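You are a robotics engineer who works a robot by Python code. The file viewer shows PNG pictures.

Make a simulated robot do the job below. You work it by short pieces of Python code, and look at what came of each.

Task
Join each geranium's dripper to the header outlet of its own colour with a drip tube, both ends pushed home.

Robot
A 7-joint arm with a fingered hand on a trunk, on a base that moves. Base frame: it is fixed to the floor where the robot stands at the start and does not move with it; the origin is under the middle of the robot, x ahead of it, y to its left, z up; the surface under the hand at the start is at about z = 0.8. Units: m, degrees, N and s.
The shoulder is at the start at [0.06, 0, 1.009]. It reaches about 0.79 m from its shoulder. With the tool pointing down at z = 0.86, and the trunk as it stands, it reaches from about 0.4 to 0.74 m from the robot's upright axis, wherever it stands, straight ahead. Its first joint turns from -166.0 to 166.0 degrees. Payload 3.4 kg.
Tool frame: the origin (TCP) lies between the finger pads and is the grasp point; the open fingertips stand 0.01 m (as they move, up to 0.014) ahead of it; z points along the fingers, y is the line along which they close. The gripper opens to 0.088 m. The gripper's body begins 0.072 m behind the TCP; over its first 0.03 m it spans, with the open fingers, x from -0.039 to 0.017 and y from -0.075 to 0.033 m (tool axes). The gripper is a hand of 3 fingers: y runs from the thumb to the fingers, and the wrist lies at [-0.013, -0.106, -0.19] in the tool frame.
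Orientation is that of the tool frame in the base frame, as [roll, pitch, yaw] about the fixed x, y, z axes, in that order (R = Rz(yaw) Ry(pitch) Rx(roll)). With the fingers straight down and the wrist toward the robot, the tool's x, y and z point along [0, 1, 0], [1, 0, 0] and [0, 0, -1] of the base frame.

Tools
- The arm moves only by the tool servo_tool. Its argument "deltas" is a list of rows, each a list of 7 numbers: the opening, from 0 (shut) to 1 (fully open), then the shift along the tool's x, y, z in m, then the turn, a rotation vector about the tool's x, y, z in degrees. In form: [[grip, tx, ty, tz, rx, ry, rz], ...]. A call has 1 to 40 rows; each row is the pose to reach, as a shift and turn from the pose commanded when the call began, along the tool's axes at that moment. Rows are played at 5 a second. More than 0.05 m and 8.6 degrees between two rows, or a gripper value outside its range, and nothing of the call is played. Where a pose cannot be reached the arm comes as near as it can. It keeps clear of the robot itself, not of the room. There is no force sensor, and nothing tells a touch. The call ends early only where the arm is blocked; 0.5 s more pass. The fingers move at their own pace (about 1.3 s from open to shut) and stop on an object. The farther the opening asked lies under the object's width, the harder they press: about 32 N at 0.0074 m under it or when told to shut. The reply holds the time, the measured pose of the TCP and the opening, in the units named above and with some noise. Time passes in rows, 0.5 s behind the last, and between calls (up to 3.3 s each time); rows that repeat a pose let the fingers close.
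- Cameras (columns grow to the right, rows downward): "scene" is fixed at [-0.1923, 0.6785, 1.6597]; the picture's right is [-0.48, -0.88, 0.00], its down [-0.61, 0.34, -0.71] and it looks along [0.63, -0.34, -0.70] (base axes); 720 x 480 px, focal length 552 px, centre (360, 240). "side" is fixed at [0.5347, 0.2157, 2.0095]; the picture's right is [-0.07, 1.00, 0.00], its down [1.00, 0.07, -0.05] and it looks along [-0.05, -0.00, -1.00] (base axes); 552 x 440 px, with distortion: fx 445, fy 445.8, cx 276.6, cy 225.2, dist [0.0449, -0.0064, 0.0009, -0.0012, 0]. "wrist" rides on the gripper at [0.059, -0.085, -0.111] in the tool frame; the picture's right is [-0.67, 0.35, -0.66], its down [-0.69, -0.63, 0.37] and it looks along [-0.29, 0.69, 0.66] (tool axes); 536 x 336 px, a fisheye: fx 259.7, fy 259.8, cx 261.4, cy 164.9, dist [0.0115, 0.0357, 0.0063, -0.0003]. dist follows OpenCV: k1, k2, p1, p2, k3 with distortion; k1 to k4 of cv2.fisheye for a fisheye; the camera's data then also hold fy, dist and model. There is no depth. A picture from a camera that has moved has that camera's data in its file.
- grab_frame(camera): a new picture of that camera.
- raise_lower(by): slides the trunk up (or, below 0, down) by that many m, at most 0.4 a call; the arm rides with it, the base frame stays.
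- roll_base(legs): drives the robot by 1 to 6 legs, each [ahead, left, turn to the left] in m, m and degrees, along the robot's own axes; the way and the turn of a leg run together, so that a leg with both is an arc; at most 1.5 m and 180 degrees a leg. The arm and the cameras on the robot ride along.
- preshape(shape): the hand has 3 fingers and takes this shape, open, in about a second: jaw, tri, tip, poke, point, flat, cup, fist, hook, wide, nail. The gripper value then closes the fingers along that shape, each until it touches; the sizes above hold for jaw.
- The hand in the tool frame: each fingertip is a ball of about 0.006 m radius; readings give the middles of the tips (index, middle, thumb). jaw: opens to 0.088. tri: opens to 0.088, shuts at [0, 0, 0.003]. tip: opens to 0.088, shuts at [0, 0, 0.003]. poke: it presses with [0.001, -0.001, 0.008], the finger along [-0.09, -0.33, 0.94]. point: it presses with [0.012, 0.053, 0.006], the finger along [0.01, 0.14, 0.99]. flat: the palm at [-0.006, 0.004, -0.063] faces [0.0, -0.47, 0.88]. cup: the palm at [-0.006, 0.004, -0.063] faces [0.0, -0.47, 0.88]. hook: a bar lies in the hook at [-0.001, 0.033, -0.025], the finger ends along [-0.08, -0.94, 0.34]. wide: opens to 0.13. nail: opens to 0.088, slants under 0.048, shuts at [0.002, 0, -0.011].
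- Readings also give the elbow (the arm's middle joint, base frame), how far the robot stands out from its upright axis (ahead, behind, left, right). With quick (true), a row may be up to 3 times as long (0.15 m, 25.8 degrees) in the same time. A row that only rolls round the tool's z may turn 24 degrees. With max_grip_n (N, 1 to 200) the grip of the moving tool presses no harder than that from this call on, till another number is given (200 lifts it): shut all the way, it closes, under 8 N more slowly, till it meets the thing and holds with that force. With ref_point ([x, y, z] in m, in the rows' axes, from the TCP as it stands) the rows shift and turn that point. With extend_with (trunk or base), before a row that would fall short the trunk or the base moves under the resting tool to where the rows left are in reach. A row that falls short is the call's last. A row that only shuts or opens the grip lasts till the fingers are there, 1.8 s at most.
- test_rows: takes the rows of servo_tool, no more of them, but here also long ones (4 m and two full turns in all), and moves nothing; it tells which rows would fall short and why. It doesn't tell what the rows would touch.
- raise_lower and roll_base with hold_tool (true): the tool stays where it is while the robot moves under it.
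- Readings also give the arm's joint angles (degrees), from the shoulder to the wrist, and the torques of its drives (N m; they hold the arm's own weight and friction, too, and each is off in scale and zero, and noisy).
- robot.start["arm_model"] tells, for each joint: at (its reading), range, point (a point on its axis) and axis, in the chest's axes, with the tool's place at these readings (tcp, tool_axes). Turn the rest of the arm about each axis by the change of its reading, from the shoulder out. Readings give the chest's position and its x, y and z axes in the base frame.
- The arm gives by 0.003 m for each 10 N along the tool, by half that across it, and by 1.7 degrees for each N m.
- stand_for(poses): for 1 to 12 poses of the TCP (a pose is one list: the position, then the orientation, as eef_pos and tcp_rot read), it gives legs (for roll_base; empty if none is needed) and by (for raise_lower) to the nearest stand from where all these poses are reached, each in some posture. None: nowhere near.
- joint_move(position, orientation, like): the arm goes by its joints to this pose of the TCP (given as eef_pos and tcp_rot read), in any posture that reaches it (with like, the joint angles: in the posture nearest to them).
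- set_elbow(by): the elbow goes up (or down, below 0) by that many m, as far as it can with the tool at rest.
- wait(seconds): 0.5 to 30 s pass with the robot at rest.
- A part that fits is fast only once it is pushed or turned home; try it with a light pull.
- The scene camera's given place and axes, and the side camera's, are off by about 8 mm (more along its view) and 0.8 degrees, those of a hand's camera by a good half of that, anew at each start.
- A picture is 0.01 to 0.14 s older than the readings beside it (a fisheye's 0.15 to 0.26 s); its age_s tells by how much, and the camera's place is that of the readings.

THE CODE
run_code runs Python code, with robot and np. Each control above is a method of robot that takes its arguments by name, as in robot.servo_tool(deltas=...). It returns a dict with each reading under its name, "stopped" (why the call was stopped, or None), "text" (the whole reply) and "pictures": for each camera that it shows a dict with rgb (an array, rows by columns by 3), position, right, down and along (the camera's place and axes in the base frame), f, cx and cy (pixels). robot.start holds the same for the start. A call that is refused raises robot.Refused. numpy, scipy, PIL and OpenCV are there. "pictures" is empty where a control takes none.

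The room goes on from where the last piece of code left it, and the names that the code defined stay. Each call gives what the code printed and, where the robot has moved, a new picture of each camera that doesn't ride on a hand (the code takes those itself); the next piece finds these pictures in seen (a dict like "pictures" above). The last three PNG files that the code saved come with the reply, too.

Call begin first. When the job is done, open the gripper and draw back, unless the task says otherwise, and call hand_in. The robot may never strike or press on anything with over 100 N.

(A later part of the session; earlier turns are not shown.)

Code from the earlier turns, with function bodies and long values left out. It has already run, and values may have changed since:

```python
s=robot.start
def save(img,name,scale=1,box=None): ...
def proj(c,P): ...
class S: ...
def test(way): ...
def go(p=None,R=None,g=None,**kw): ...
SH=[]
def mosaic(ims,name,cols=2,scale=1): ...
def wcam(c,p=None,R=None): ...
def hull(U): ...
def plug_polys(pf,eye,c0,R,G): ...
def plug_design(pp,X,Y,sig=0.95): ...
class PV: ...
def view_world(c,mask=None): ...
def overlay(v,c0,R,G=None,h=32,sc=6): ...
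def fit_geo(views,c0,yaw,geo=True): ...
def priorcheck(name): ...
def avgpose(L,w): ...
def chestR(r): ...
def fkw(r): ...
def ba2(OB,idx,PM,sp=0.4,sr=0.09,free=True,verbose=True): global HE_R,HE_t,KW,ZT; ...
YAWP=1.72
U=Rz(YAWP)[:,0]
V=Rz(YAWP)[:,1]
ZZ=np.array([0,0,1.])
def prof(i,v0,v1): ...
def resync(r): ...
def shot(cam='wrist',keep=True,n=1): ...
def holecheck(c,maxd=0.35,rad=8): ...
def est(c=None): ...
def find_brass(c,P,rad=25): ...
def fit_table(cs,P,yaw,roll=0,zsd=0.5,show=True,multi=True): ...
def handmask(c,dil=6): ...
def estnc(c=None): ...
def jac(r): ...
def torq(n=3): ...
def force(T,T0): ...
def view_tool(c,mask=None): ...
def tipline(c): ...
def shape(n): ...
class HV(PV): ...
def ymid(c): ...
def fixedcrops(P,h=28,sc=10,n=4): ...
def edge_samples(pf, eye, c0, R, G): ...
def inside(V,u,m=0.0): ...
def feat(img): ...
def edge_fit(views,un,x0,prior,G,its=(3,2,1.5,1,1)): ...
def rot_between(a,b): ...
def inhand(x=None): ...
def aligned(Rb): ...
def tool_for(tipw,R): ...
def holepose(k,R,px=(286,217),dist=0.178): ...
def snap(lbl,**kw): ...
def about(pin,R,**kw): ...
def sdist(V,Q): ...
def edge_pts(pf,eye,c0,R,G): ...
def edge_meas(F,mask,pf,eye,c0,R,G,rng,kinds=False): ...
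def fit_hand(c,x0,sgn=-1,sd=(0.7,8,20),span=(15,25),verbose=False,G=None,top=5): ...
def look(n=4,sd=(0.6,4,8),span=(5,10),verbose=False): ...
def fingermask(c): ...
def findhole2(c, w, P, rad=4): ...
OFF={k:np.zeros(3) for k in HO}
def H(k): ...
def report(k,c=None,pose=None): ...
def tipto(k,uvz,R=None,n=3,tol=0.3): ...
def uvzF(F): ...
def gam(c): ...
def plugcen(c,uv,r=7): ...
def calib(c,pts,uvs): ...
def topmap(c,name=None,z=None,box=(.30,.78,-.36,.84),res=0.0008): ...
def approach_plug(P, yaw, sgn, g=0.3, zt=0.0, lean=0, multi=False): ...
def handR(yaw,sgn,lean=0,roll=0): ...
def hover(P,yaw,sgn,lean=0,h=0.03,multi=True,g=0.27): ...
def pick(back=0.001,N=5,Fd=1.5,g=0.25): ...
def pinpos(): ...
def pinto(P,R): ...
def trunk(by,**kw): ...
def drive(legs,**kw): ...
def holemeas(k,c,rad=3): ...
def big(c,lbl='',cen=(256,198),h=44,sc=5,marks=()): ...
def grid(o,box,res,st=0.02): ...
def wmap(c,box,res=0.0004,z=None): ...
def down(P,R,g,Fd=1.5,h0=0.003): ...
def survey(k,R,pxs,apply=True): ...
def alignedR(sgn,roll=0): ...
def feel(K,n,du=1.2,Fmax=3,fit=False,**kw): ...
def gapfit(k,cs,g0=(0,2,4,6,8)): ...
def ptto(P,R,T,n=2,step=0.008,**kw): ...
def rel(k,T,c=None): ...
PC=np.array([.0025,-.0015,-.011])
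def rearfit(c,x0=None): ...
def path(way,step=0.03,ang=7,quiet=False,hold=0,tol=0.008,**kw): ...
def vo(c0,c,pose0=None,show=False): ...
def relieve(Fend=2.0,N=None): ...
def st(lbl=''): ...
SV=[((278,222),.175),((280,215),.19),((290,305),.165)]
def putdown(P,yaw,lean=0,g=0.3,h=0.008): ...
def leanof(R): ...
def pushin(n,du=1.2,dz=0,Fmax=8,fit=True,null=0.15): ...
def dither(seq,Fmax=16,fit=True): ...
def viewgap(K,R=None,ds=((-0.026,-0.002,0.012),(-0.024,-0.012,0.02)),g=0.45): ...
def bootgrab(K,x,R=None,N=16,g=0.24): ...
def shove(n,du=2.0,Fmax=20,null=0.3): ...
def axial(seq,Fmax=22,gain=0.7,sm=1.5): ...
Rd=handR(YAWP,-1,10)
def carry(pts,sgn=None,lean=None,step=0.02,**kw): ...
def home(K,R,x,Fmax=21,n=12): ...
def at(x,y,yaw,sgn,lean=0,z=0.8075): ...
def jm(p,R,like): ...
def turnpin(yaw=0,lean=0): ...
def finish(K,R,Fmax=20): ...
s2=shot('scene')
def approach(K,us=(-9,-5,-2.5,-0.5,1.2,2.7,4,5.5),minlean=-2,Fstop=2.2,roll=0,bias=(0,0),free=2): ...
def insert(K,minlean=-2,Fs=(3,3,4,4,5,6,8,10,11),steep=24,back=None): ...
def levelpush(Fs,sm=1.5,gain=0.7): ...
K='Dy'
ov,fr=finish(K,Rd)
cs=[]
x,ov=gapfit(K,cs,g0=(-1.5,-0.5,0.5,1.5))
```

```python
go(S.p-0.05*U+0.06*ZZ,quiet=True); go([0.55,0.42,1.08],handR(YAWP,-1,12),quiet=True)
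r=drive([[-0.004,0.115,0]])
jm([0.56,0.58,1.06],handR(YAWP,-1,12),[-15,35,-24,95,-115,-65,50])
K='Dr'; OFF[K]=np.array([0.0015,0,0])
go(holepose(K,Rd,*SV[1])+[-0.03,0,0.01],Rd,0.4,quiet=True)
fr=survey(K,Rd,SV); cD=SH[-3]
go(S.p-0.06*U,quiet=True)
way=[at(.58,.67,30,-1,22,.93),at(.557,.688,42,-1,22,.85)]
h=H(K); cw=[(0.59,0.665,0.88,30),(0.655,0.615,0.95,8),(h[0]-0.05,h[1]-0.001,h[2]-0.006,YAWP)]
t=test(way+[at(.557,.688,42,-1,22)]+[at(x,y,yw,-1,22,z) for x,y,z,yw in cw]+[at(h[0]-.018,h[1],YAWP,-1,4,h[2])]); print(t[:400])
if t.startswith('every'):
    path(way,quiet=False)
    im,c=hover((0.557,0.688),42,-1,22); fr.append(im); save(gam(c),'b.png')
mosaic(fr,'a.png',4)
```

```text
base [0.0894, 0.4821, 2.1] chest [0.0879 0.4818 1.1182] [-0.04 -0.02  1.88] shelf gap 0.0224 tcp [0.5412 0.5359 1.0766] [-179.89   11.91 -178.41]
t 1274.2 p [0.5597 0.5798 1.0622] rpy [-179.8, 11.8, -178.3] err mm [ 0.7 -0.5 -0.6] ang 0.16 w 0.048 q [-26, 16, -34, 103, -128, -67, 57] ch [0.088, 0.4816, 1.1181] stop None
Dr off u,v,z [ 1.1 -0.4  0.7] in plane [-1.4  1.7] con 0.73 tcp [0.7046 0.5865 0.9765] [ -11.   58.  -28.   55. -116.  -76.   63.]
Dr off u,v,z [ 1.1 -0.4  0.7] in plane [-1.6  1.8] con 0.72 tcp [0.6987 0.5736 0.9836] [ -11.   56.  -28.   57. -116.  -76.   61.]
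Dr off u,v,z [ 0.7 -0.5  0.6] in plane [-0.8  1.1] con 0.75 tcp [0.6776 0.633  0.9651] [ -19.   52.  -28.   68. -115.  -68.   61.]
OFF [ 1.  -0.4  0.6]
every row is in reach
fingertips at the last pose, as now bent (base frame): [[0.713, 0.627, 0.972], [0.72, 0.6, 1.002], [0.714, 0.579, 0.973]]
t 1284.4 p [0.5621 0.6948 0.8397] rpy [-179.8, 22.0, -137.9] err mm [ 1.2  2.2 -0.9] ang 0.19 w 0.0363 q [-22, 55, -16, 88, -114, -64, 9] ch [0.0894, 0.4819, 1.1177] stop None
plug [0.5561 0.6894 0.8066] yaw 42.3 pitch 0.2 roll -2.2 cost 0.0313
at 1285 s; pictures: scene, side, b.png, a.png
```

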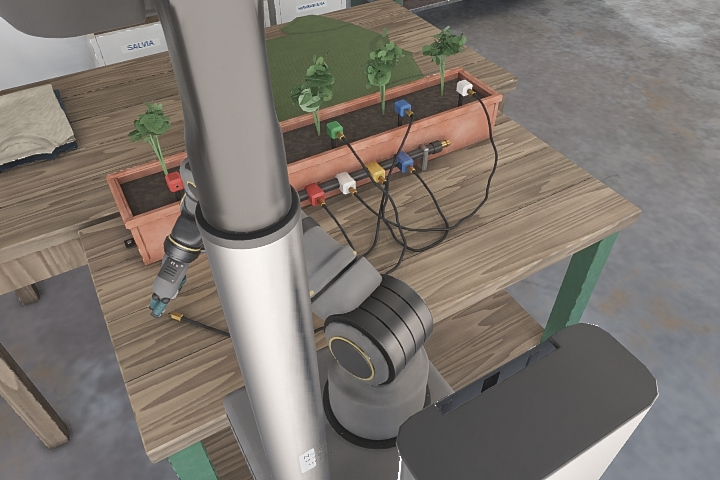

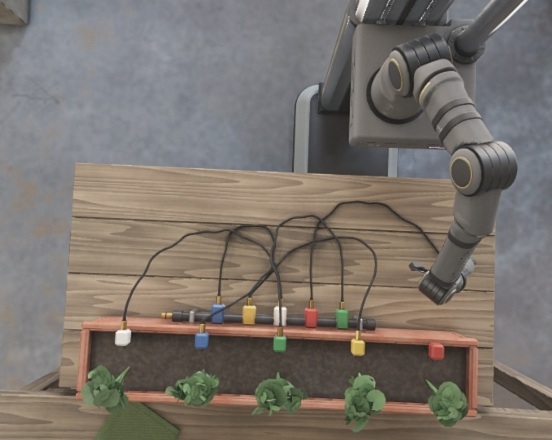

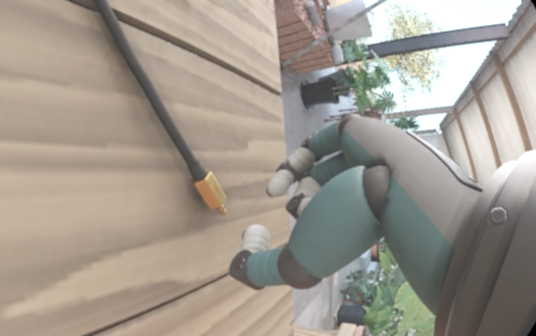

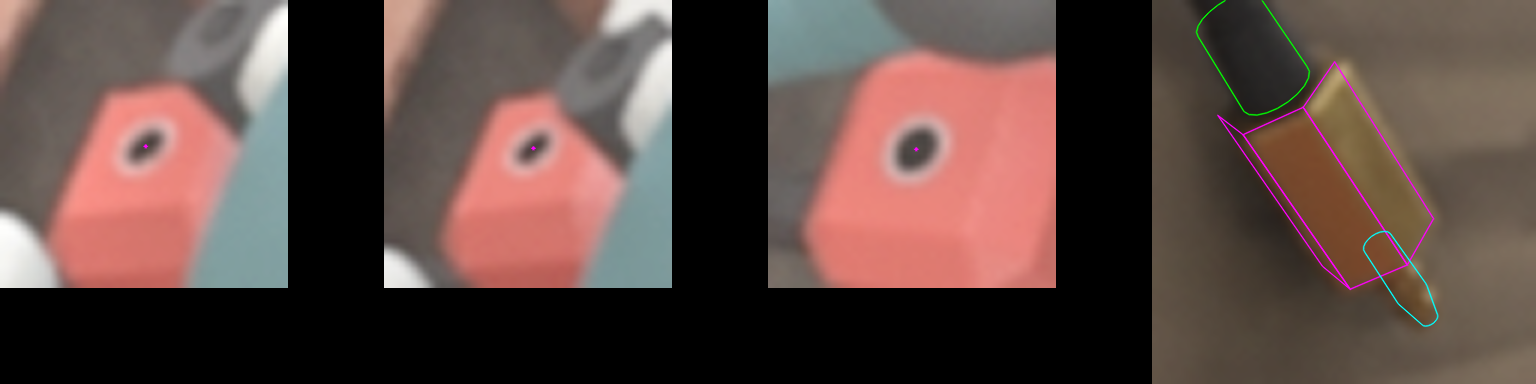

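```python
im0=pick(back=0.0045)
carry(cw,step=0.04,max_grip_n=9)
fr=insert(K,minlean=5,back=[(0.62,0.63,0.92,15),(0.56,0.68,0.83,35)]); print(S.last['joint angles'])
if fr: mosaic(fr,'a.png',5,0.85)
mosaic([im0,S.im1],'b.png',2,0.7)
```

```text
down: pinch height mm 6.2 F [1.3 0.5 4. ] xy err [-0.4 -0.5]
in hand [ -1.6  -1.8  -8.6   1.2 -20.   58.6] tip [-22.2  -2.2  -1. ] +- [0. 0. 0.] px [279.5 240. ] score 15.8
width 0.0088
in hand [-2.7 -1.4 -7.5 -3.   5.  42.7] tip [-24.6  -0.3  -9.4] +- [0.1 0.3 0.3] px [293.1 237.1] score 23.5
tip-hole u,v,z mm [-25.1   1.2   3.1] axis yaw 3.0 up 26.9
in hand [-2.6 -1.4 -8.2 -1.9 11.6 12. ] tip [-24.2  -0.7 -12.6] +- [0.  0.2 0.3] px [296.5 236.2] score 26.1
t 1299.2 lean 5.2 ff 0.7 F [0. 0. 0.] tip-hole u,v,z mm [-8.1  0.2  2.8] axis yaw -1.4 up 16.7
in hand [-2.6 -1.3 -8.2 -1.5 12.5 14.2] tip [-24.1  -0.8 -12.9] +- [0.  0.1 0.1] px [296.8 236.2] score 26.3
t 1299.8 lean 5.2 ff 0.5 F [ 0.  0. -0.] tip-hole u,v,z mm [-4.6  0.1 -0.7] axis yaw -0.6 up 17.7
in hand [-2.8 -1.3 -8.  -0.9 12.8 27.6] tip [-24.3  -0.9 -12.8] +- [0.1 0.1 0.2] px [296.8 236.6] score 25.9
t 1300.3 lean 5.2 ff 0.3 F [-0.1 -0.  -0.1] tip-hole u,v,z mm [-3.4 -0.6 -1.8] axis yaw -1.2 up 18.1
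in hand [-2.8 -1.4 -8.  -0.1 13.6 30.2] tip [-24.2  -1.4 -13.2] +- [0.  0.2 0.2] px [297.  237.1] score 26.7
t 1300.8 lean 5.1 ff 0.3 F [-0.4  0.  -0.2] tip-hole u,v,z mm [-0.9 -0.8 -0.3] axis yaw -2.0 up 18.7
in hand [-2.6 -1.4 -8.1  2.5 18.2 39.9] tip [-23.5  -2.3 -15. ] +- [0.  0.1 0.1] px [298.2 237.1] score 25.2
t 1301.5 lean 5.3 ff 0.9 F [-0.3 -0.1 -0.3] tip-hole u,v,z mm [ 0.3 -1.3  1.3] axis yaw -4.8 up 23.4
in hand [ -2.3  -1.4  -8.5   3.3  18.7 -12.1] tip [-23.1  -2.6 -15.5] +- [0.  0.3 0.3] px [298.3 236.9] score 25.0
t 1302.1 lean 5.2 ff 0.7 F [-0.8  0.4 -0.4] tip-hole u,v,z mm [ 2.7 -0.5  0.5] axis yaw -5.6 up 23.9
in hand [-1.5 -1.4 -9.1 -0.8 17.8 40.4] tip [-22.4  -1.1 -15.8] +- [0.2 0.3 0.5] px [298.6 234. ] score 27.1
t 1302.9 lean 5.3 ff 0.4 F [-2.3  0.4 -0.9] tip-hole u,v,z mm [ 3.8  1.3 -0.3] axis yaw -1.3 up 23.1
tip-hole u,v,z mm [ 3.8  1.3 -0.3] axis yaw -1.3 up 23.1
in hand [-0.8 -1.5 -8.6  0.6 18.8 42.3] tip [-21.6  -1.7 -15.7] +- [0.2 0.1 0.2] px [297.4 234.1] score 25.7
F [-3.3  1.9 -1.7] centre [-17.3   1.2  -7.5] tip-hole u,v,z mm [2.8 0.2 1.5] axis yaw -2.7 up 24.1
in hand [-0.9 -1.3 -8.3  1.7 15.7 30. ] tip [-22.1  -1.9 -14.3] +- [0.2 0.1 0.2] px [295.9 235.4] score 25.4
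F [-1.7  1.6 -1.9] centre [-16.9   1.4  -6.3] tip-hole u,v,z mm [3.6 0.  1.6] axis yaw -3.8 up 21.0
in hand [-1.  -1.5 -7.7  0.5 12.6 29.9] tip [-22.4  -1.7 -12.5] +- [0.1 0.2 0.2] px [294. 236.] score 23.2
F [-2.3  1.8 -1.2] centre [-17.    0.1  -6. ] tip-hole u,v,z mm [ 3.9 -0.9  0.7] axis yaw -2.6 up 17.7
in hand [-0.2 -1.6 -7.9 -0.9  9.  31.7] tip [-21.9  -1.3 -11.3] +- [0.  0.1 0.3] px [292.2 235.3] score 23.0
F [-2.2  1.9 -1.4] centre [-17.3  -0.2  -4.2] tip-hole u,v,z mm [ 4.  -0.7  1.2] axis yaw -1.1 up 14.1
in hand [-0.1 -1.4 -8.  -1.   7.2 37.9] tip [-21.9  -1.  -10.8] +- [0.  0.1 0.3] px [291.7 235.1] score 27.5
F [-5.2  1.7 -2.9] centre [-16.4   0.1  -4.1] tip-hole u,v,z mm [ 5.1 -0.3  0.6] axis yaw -1.0 up 12.3
in hand [ 0.  -1.5 -7.9  0.   6.  33.4] tip [-21.9  -1.5 -10.2] +- [0.  0.  0.1] px [290.6 235.9] score 28.0
F [-4.7  1.9 -3.3] centre [-16.3  -0.1  -2.4] tip-hole u,v,z mm [ 5.2 -0.9  1.8] axis yaw -2.1 up 11.1
in hand [ 0.6 -1.6 -7.7 -1.3  1.4 44.8] tip [-21.3  -1.1  -8.3] +- [0.1 0.1 0.1] px [287.9 235.4] score 22.7
F [-5.   2.1 -2.9] centre [-16.   -0.7   0.1] tip-hole u,v,z mm [ 5.8 -0.9  2.7] axis yaw -0.7 up 6.5
in hand [ 1.3 -1.6 -7.6 -1.3 -0.  37.6] tip [-20.6  -1.1  -7.6] +- [0.1 0.1 0.3] px [286.2 235. ] score 22.6
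F [-5.5  1.6 -2.4] centre [-15.6  -1.5  -0.4] tip-hole u,v,z mm [ 6.3 -1.7  1.5] axis yaw -0.7 up 5.1
in hand [ 1.7 -1.5 -7.2 -1.  -3.6 46.7] tip [-20.2  -1.1  -5.9] +- [0.1 0.1 0.1] px [283.7 235.1] score 22.9
F [-7.4  1.3 -2.5] centre [-14.5  -0.7   0.2] tip-hole u,v,z mm [ 7.5 -1.1  0.8] axis yaw -0.9 up 1.5
[-8.4, 69.0, -28.1, 35.8, -115.0, -80.8, 75.5]
at 1310 s; pictures: scene, side, a.png, b.png
```

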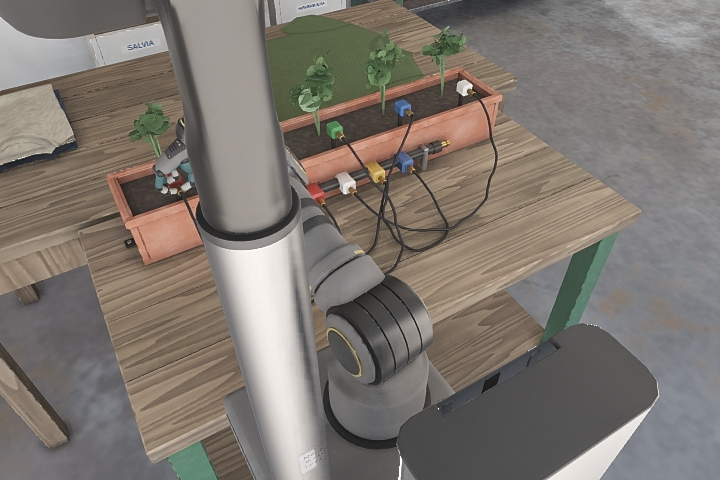

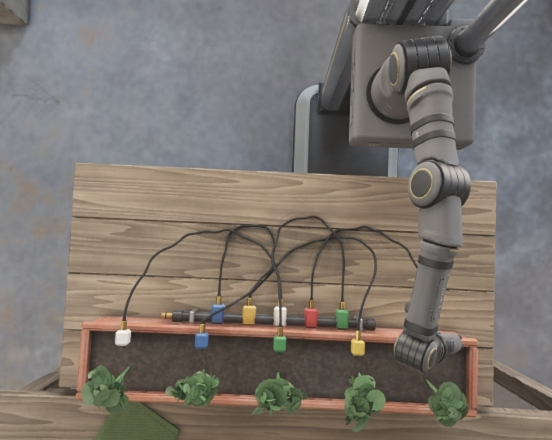

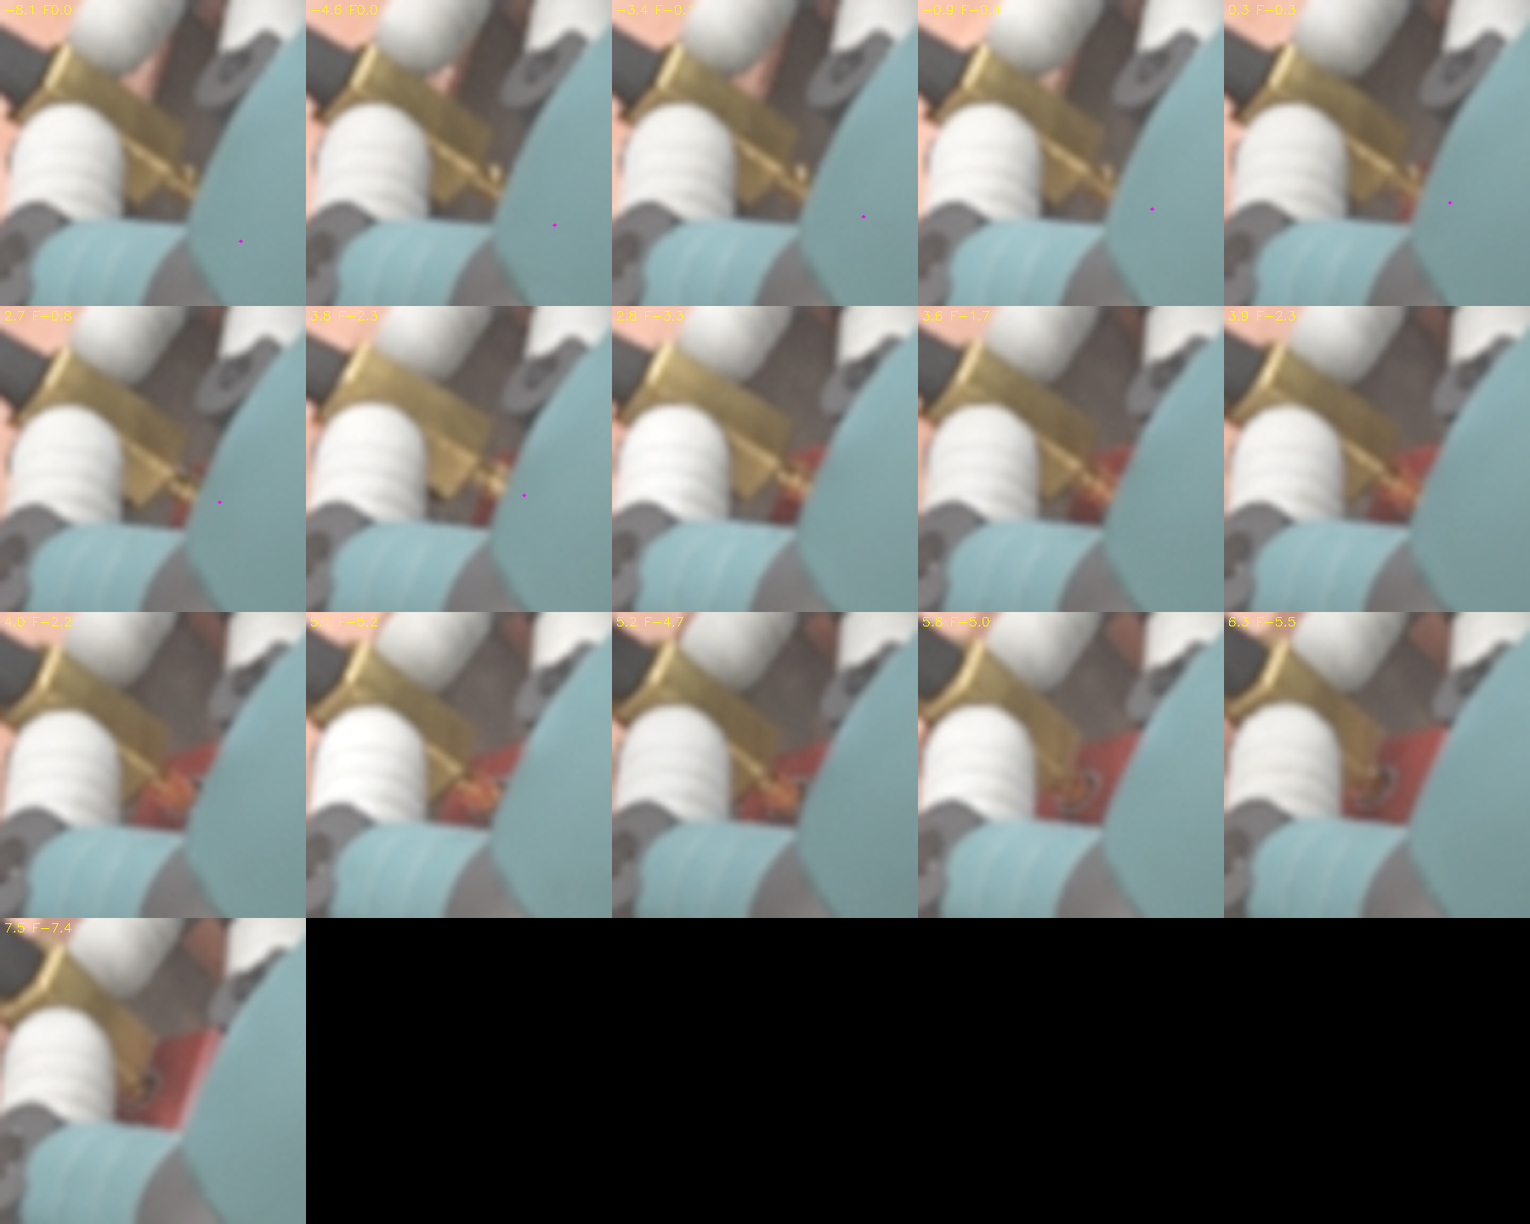

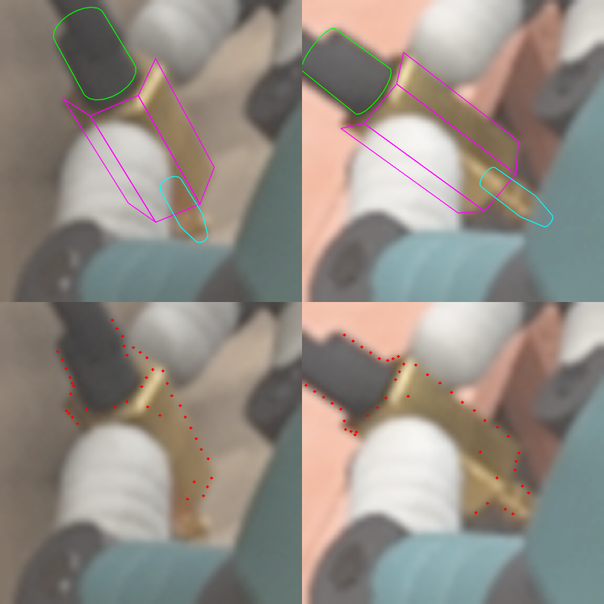

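```python
turnpin(0,3); fr0=levelpush([10,11])
ov,fr=finish(K,Rd); mosaic(ov,'b.png',4,0.9); mosaic(fr0+fr,'a.png',6,0.6)
```

```text
in hand [ 2.7 -1.5 -6.5 -1.8 -4.5 41.8] tip [-19.3  -0.9  -4.8] +- [0.1 0.1 0.2] px [281.4 234.2] score 21.1
F [-8.4 -0.6 -3.2] centre [-13.8  -1.    0.3] tip-hole u,v,z mm [ 8.1 -1.   1.6] axis yaw -0.1 up 3.5
in hand [ 2.9 -1.5 -6.6 -1.8 -5.  38.2] tip [-19.   -0.9  -4.7] +- [0.1 0.3 0.3] px [281.1 234. ] score 20.6
F [-8.8 -0.5 -2.7] centre [-14.   -0.5  -0.4] tip-hole u,v,z mm [ 8.  -0.5  0.7] axis yaw -0.1 up 2.9
  relieve [-4.  -0.7 -0.8] [-14.1  -0.8   3.4]
  relieve [ 0.2 -2.  -1.5] [-14.2   0.1   3.5]
Dr gap mm 4.2 +- 0.3 [ 0.2  0.  -0.6 -4.7 28.3] score 53.4
boot width 0.0022 F [-0.6  0.1 -0.3] PC [-29.5   0.2  -2.4]
F [-4.1  0.3 -2. ] PC [-29.9   0.2  -1.5] w 0.0006
F [-5.   0.4 -1.9] PC [-29.8   0.1  -0.5] w 0.0006
F [-8.   0.7 -2.1] PC [-28.2   0.7   1.3] w 0.0009
F [-9.9  0.5 -1.6] PC [-28.4   0.5   0.7] w 0.0009
F [-12.7   1.3  -1.7] PC [-27.   -0.1   0.2] w 0.0009
F [-14.7   1.8  -0.9] PC [-26.2   0.    0.5] w 0.0009
F [-15.2   1.7  -1. ] PC [-26.2   0.6   0.1] w 0.0009
F [-11.3   2.4  -0.8] PC [-23.    0.2   0.3] w 0.0009
F [-15.2   2.2  -0.8] PC [-22.5   0.1   0.4] w 0.0009
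F [-21.6   2.8   0.4] PC [-21.9   1.1  -0.6] w 0.0015
  relieve [-5.3  4.1 -0.5] [-22.7   0.2  -0.6]
  relieve [-1.4  3.3 -0.1] [-23.1  -0.6  -0.4]
Dr gap mm -0.8 +- 0.4 [-0.1 -0.2  0.  -2.1 25.8] score 50.8
at 1334 s; pictures: scene, side, b.png, a.png
```

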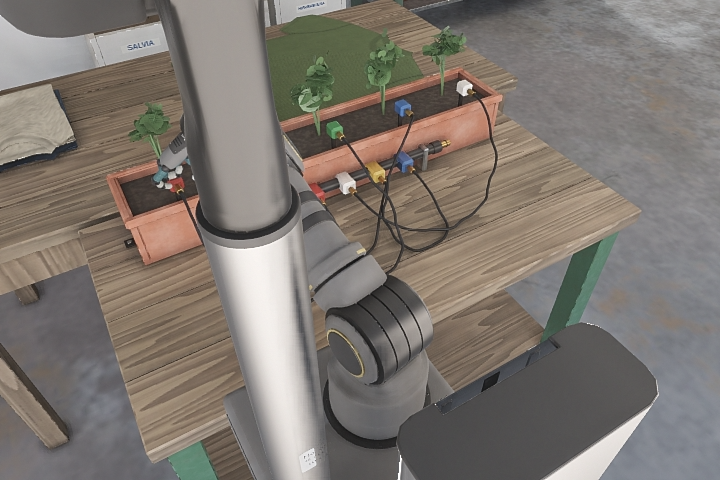

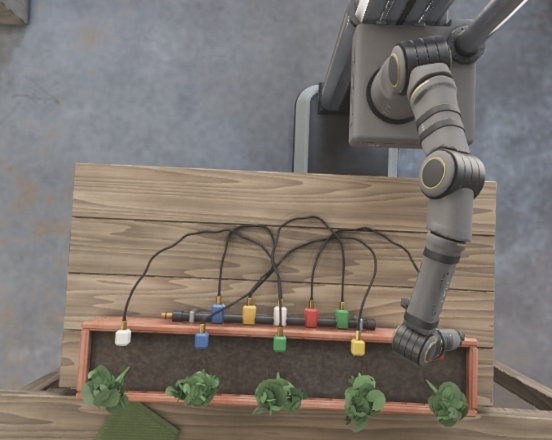

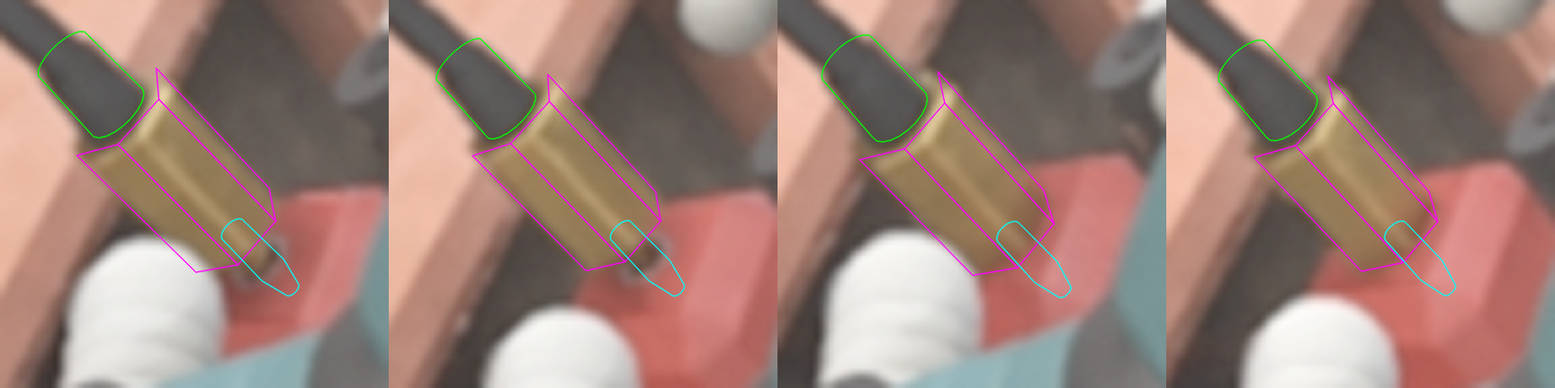

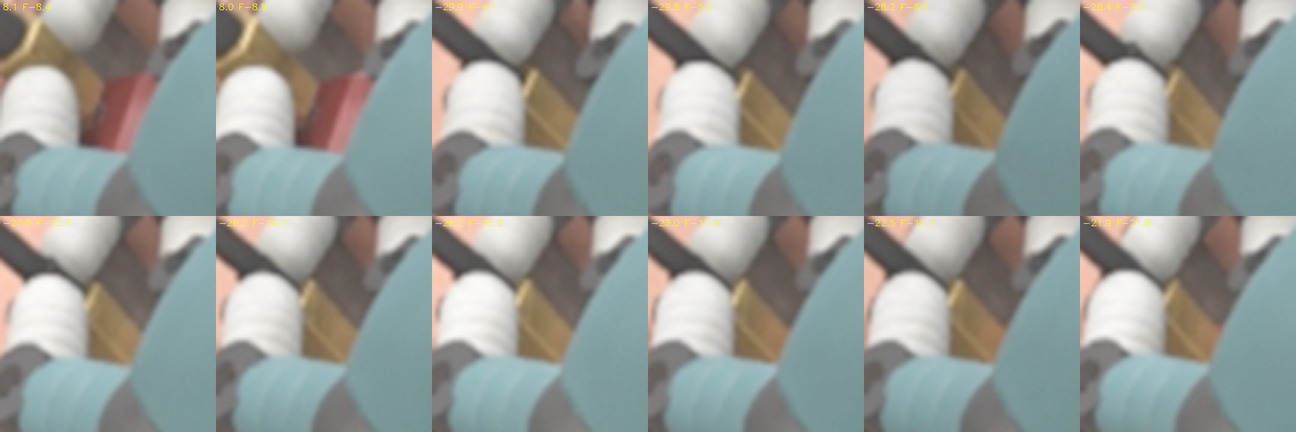

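```python
bootgrab(K,np.array([0,0,0,0,0,0.]),Rd)
for i in range(5):
    r=go(S.p-0.0009*U,quiet=True,tol=0.025); F=force(np.array(r['joint torques']),S.T0); print('F',uvzF(F),'PC',rel(K,PC))
    if F@U>3.5: break
go(S.p+0.0009*(i+1)*U,quiet=True,tol=0.025); go(g=0.5,hold=2,quiet=True)
x,ov=viewgap(K,Rd,ds=((-0.022,-0.002,0.012),(-0.02,-0.012,0.02)),g=0.5); x,ov=gapfit(K,S.cs,g0=(-1,0,1,2,4)); mosaic(ov,'b.png',2)
```

```text
boot width 0.0017 F [-0.7  2.  -0.8] PC [-25.7   0.3  -0.2]
F [-1.1  2.1 -0.7] PC [-25.7   0.3  -0.2]
F [ 2.4  0.7 -2.1] PC [-25.4   0.1   0.2]
F [ 5.1  1.9 -2.8] PC [-25.4   0.    0.3]
Dr gap mm -0.6 +- 0.4 [-0.   0.1  0.2 -0.7 -9.5] score 53.6
Dr gap mm -0.6 +- 0.4 [-0.   0.1  0.2 -0.7 -9.4] score 53.7
at 1346 s; pictures: scene, side, b.png
```

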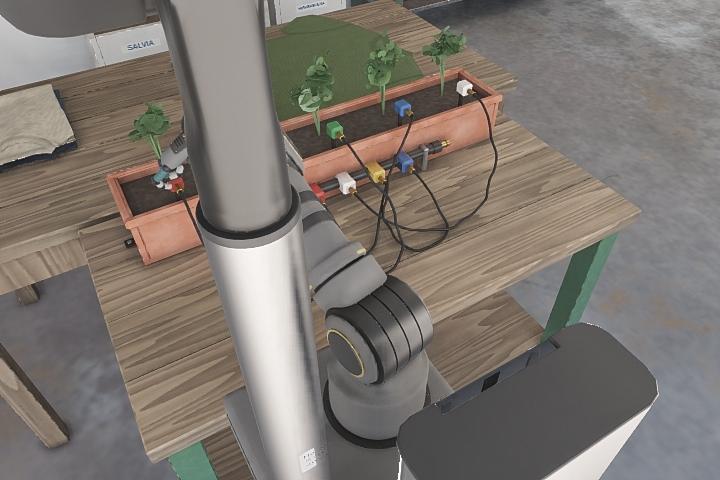

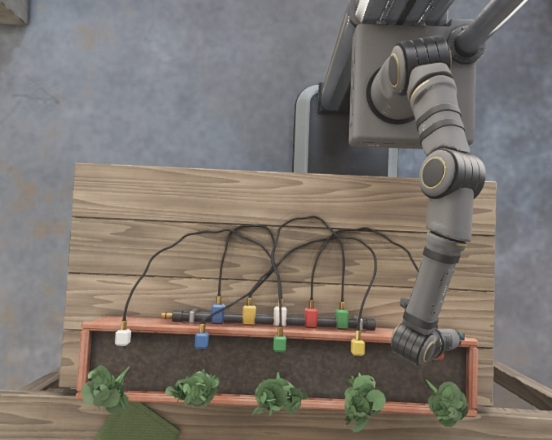

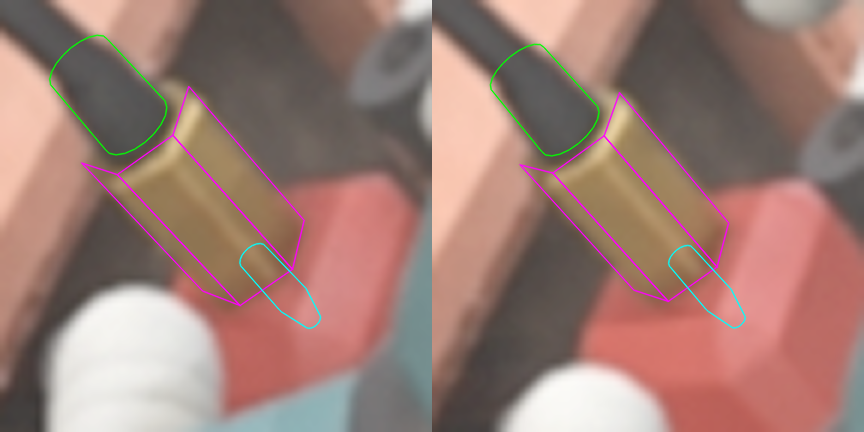

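```python
go(S.p-0.04*U+0.07*ZZ,quiet=True); go([0.57,0.58,1.08],handR(YAWP,-1,12),g=0.8,quiet=True)
r=drive([[-0.004,-0.30,0]])
Rv=handR(YAWP,-1,0); ims=[]; 
for y,ks in [(0.50,['Hg','Dy']),(0.41,['Hr']),(0.32,['Hw','Dg']),(0.25,['Hy']),(0.14,['Hb','Db'])]:
    xx=0.685 if y<0.3 else (0.665 if y<0.45 else 0.62)
    go([xx-0.02,y-0.02,1.035],handR(YAWP,-1,5),hold=4,quiet=True); c=shot(n=5); w=wcam(c)
    for k in ks:
        uv=proj(w,H(k)-0.008*U); ims.append(big(c,k,cen=uv,h=24,sc=8,marks=[(proj(w,H(k)-0.0208*U+0.0055*ZZ),(0,255,255))]))
mosaic(ims,'a.png',4)
```

```text
base [0.0974, 0.1852, 2.3] chest [0.0955 0.1858 1.1172] [-0.06 -0.02  2.05] shelf gap 0.0237 tcp [0.5743 0.2889 1.0819] [-179.84   12.34 -177.96]
at 1359 s; pictures: scene, side, a.png
```

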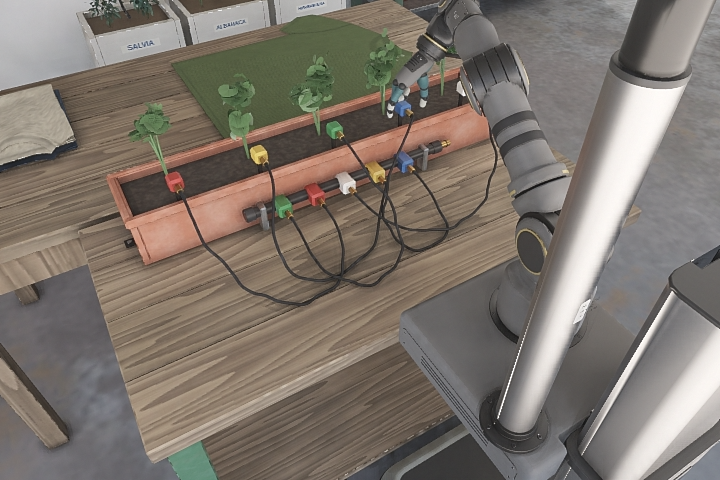

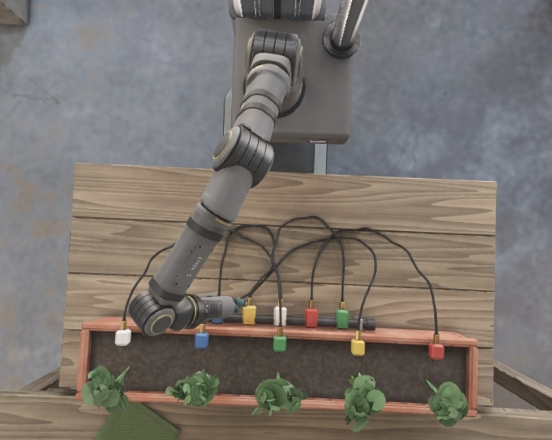

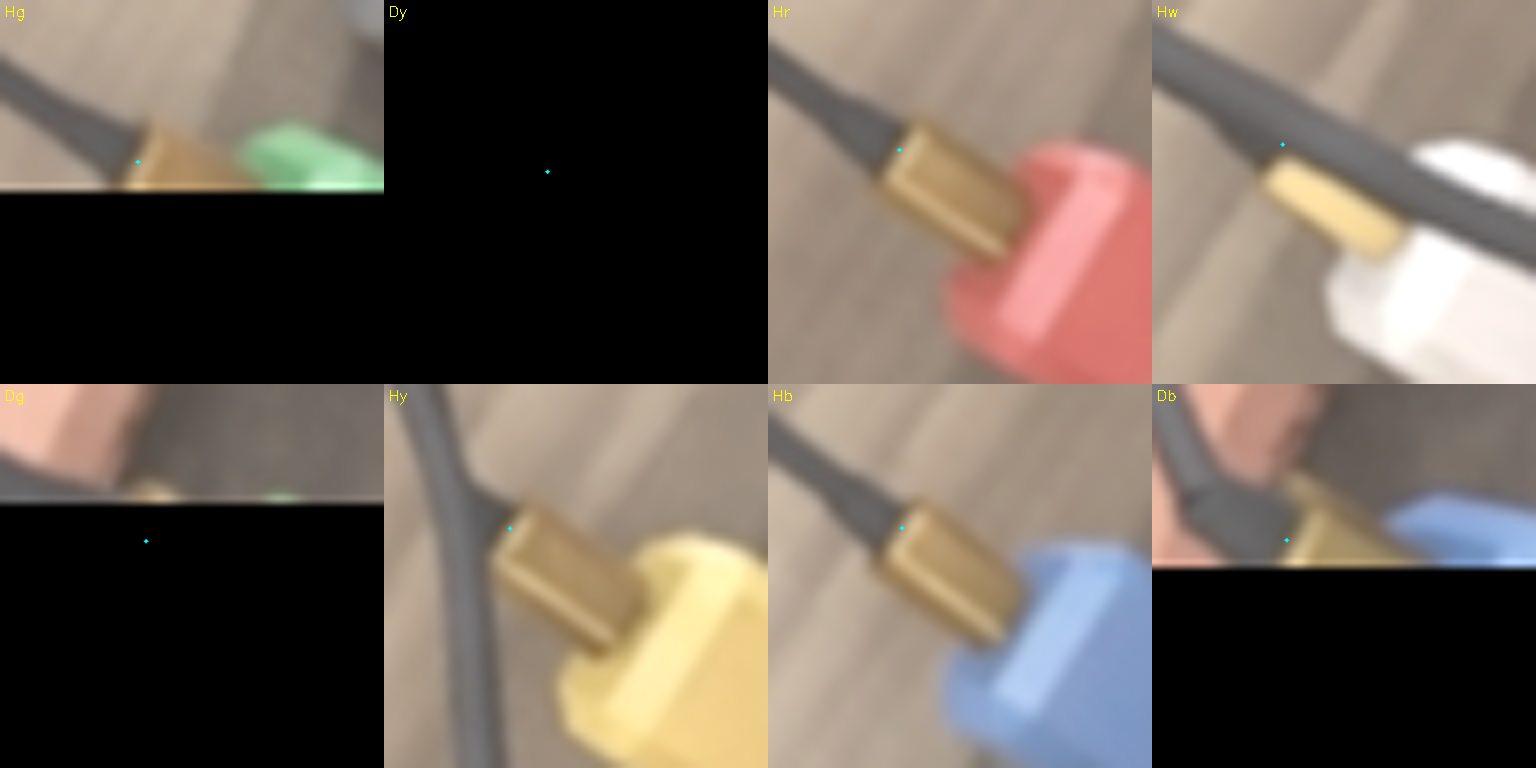

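```python
ims=[]
for (xx,y),ks in [((0.68,0.02),['Db']),((0.68,0.20),['Dg']),((0.665,0.37),['Hg','Dy'])]:
    go([xx,y,1.04],handR(YAWP,-1,6),hold=4,quiet=True); c=shot(n=5); w=wcam(c)
    for k in ks:
        uv=proj(w,H(k)-0.008*U); ims.append(big(c,k,cen=uv,h=24,sc=8,marks=[(proj(w,H(k)-0.0208*U+0.0055*ZZ),(0,255,255))]))
mosaic(ims,'a.png',4)
go([0.56,0.25,1.10],handR(YAWP,-1,6),g=1.0,quiet=True)
r=drive([[-0.22,-0.05,0]])
r=robot.wait(seconds=3); S.last=r
s=shot('side',n=8); save(s['rgb'],'b.png',3.6,box=(75,195,495,385)); s2=shot('scene',n=6); save(s2['rgb'],'c.png',3.4,box=(100,60,530,330))
```

```text
!! t: 1360.5
eef_pos: [0.6745, 0.0664, 1.0376]
tcp_rot: [179.9, 5.6, -178.4]
width: 0.0703
shape: nail
fingertips: [[-0.0001, 0.0413, 0.0023], [-0.0083, -0.0028, -0.0399], [-0.0002, -0.0417, 0.0023]]
joint angles: [22.9, 74.0, -31.9, 10.2, -112.4, -108.2, 68.7]
joint torques: [0.3, -13.67, -0.07, -4.5, 0.5, -0.19, 0.02]
elbow: [0.3926, 0.0803, 1.1583]
out of reach, approached as far as the arm can: row 3 (row 3: the arm is stretched; short by 0.023 m and 0.0 degrees)
joints allow a turn about the tool's z of: [0.0, 0.0]
trunk travel left (down, up): [-0.591, -0.001]
robot x, y, heading: [0.0975, 
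t 1360.5 p [0.6745 0.0664 1.0376] rpy [179.9, 5.6, -178.4] err mm [-5.5 46.4 -2.4] ang 0.43 w 0.0703 q [23, 74, -32, 10, -112, -108, 69] ch [0.0955, 0.1852, 1.1157] stop None
Traceback (most recent call last):
  File "code149", line 3, in <module>
    go([xx,y,1.04],handR(YAWP,-1,6),hold=4,quiet=True); c=shot(n=5); w=wcam(c)
    ~~^^^^^^^^^^^^^^^^^^^^^^^^^^^^^^^^^^^^^^^^^^^^^^^^
  File "code4", line 24, in go
    def go(p=None,R=None,g=None,**kw): return path([(p,R,g)],**kw)
                                              ~~~~^^^^^^^^^^^^^^^^
RuntimeError: move short
at 1360 s; pictures: scene, side
```

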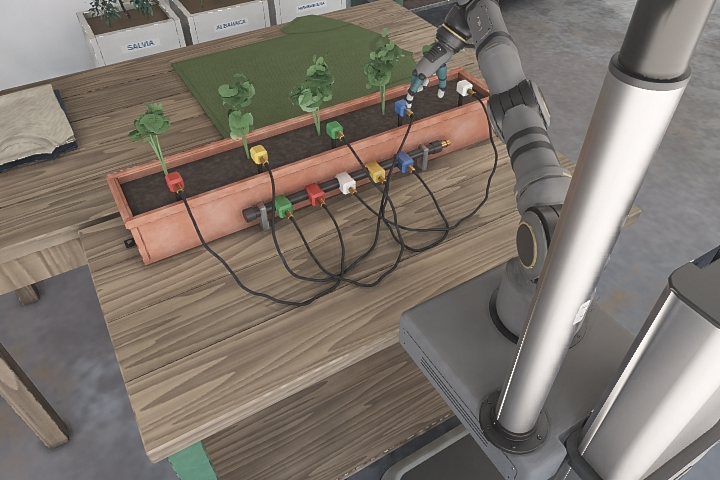

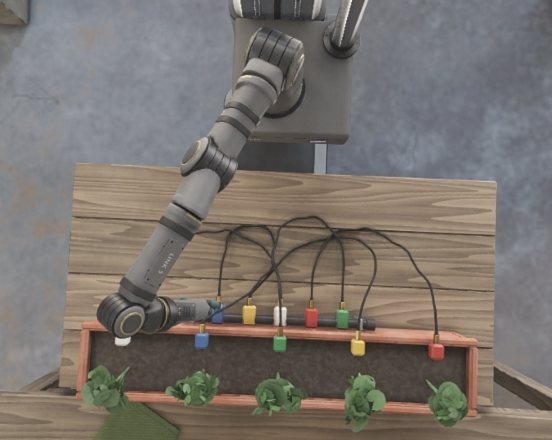

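```python
ims=[]
for (xx,y),ks in [((0.66,0.07),['Db']),((0.67,0.22),['Dg']),((0.66,0.38),['Hg','Dy'])]:
    go([xx,y,1.04],handR(YAWP,-1,10),hold=4,quiet=True); c=shot(n=5); w=wcam(c)
    for k in ks:
        uv=proj(w,H(k)-0.008*U); print(k,uv); ims.append(big(c,k,cen=uv,h=24,sc=8,marks=[(proj(w,H(k)-0.0208*U+0.0055*ZZ),(0,255,255))]))
mosaic(ims,'a.png',4)
go([0.56,0.25,1.10],handR(YAWP,-1,6),g=1.0,quiet=True)
r=drive([[-0.25,-0.05,0]])
r=robot.wait(seconds=3); S.last=r
s=shot('side',n=8); save(s['rgb'],'b.png',3.6,box=(75,195,495,385)); s2=shot('scene',n=6); save(s2['rgb'],'c.png',3.4,box=(100,60,530,330))
```

```text
Db [240.7736 289.0172]
Dg [246.739  251.0153]
Hg [153.4716 229.7579]
Dy [260.5614 238.6249]
base [-0.1521, 0.1277, 1.8] chest [-0.1508  0.1279  1.1196] [-0.03 -0.03  1.97] shelf gap 0.2716 tcp [0.3079 0.194  1.0986] [ 179.92    5.96 -178.14]
at 1374 s; pictures: scene, side, a.png, b.png, c.png
```

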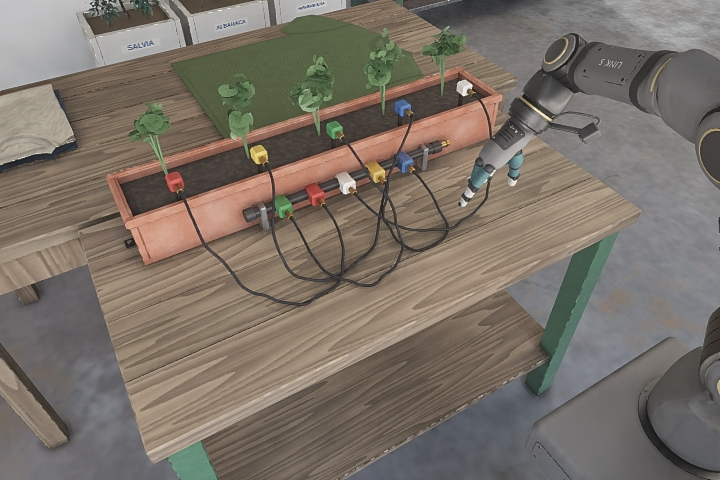

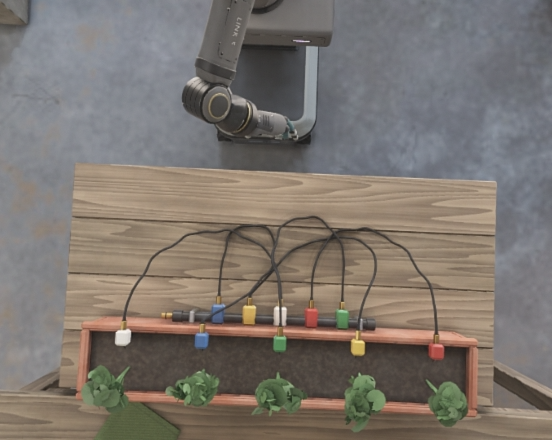

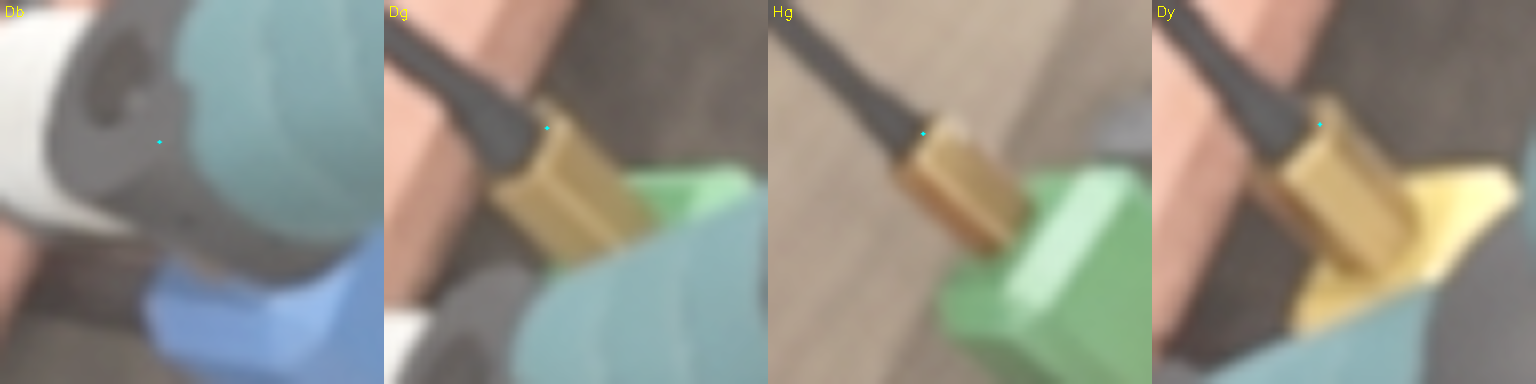

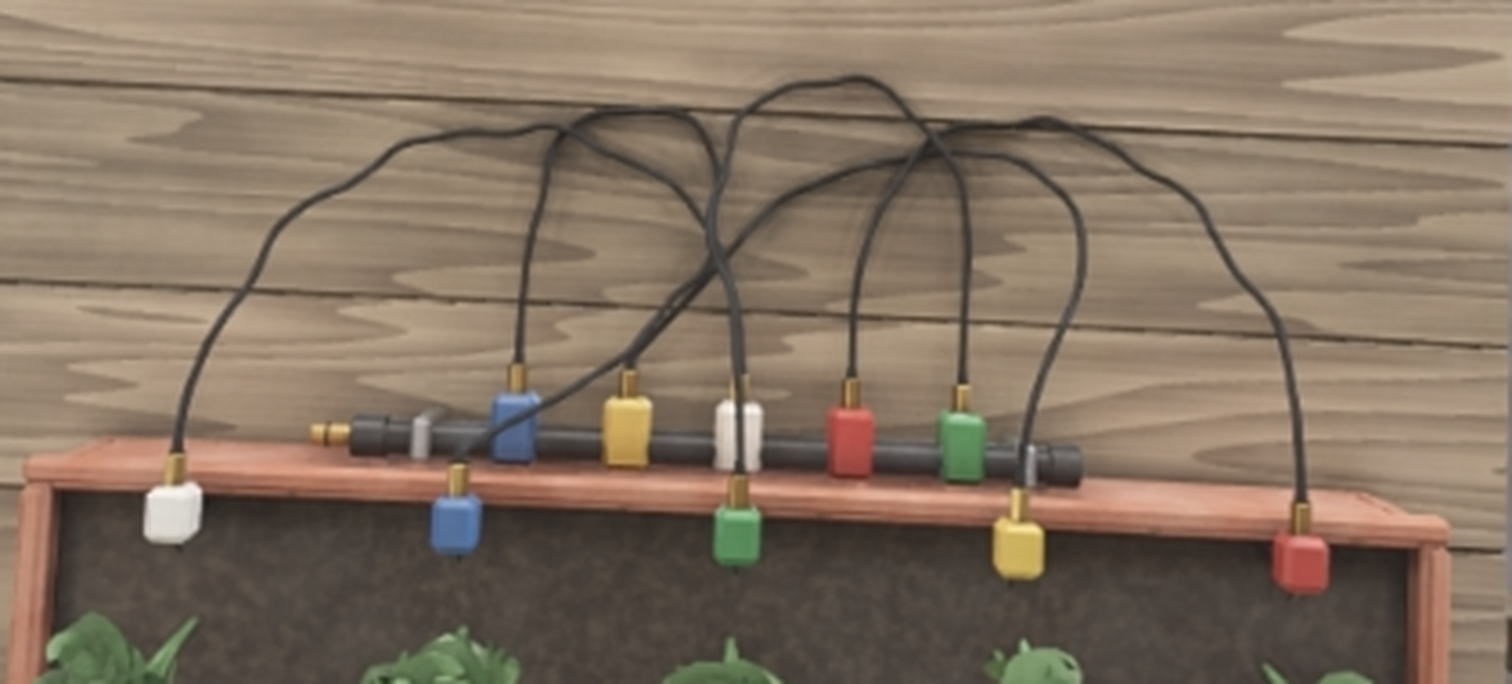

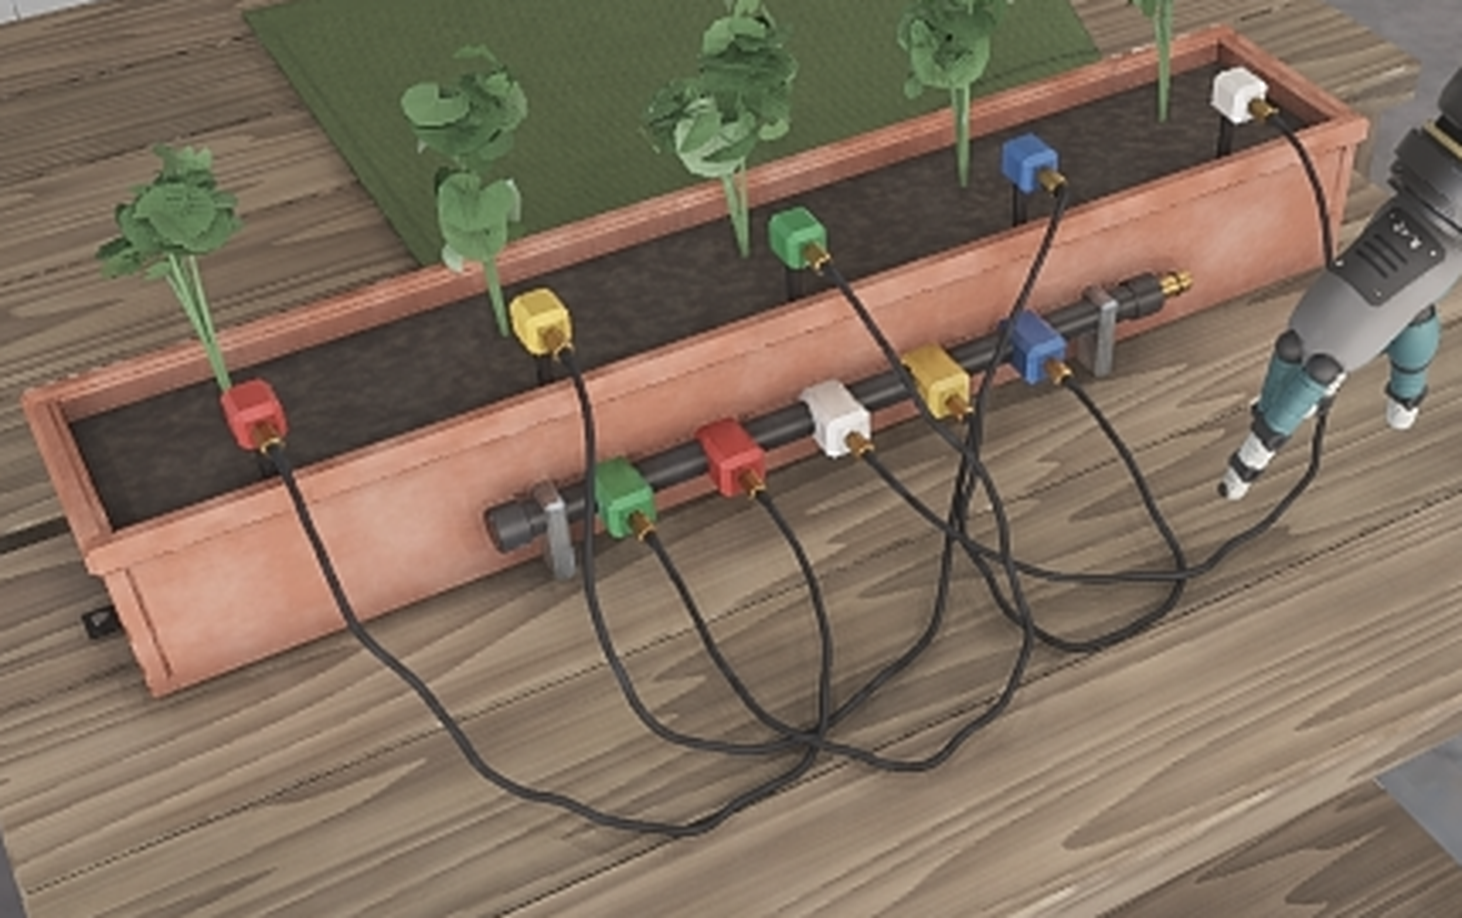

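Request:
hand_in()

```text
Handed in.
```

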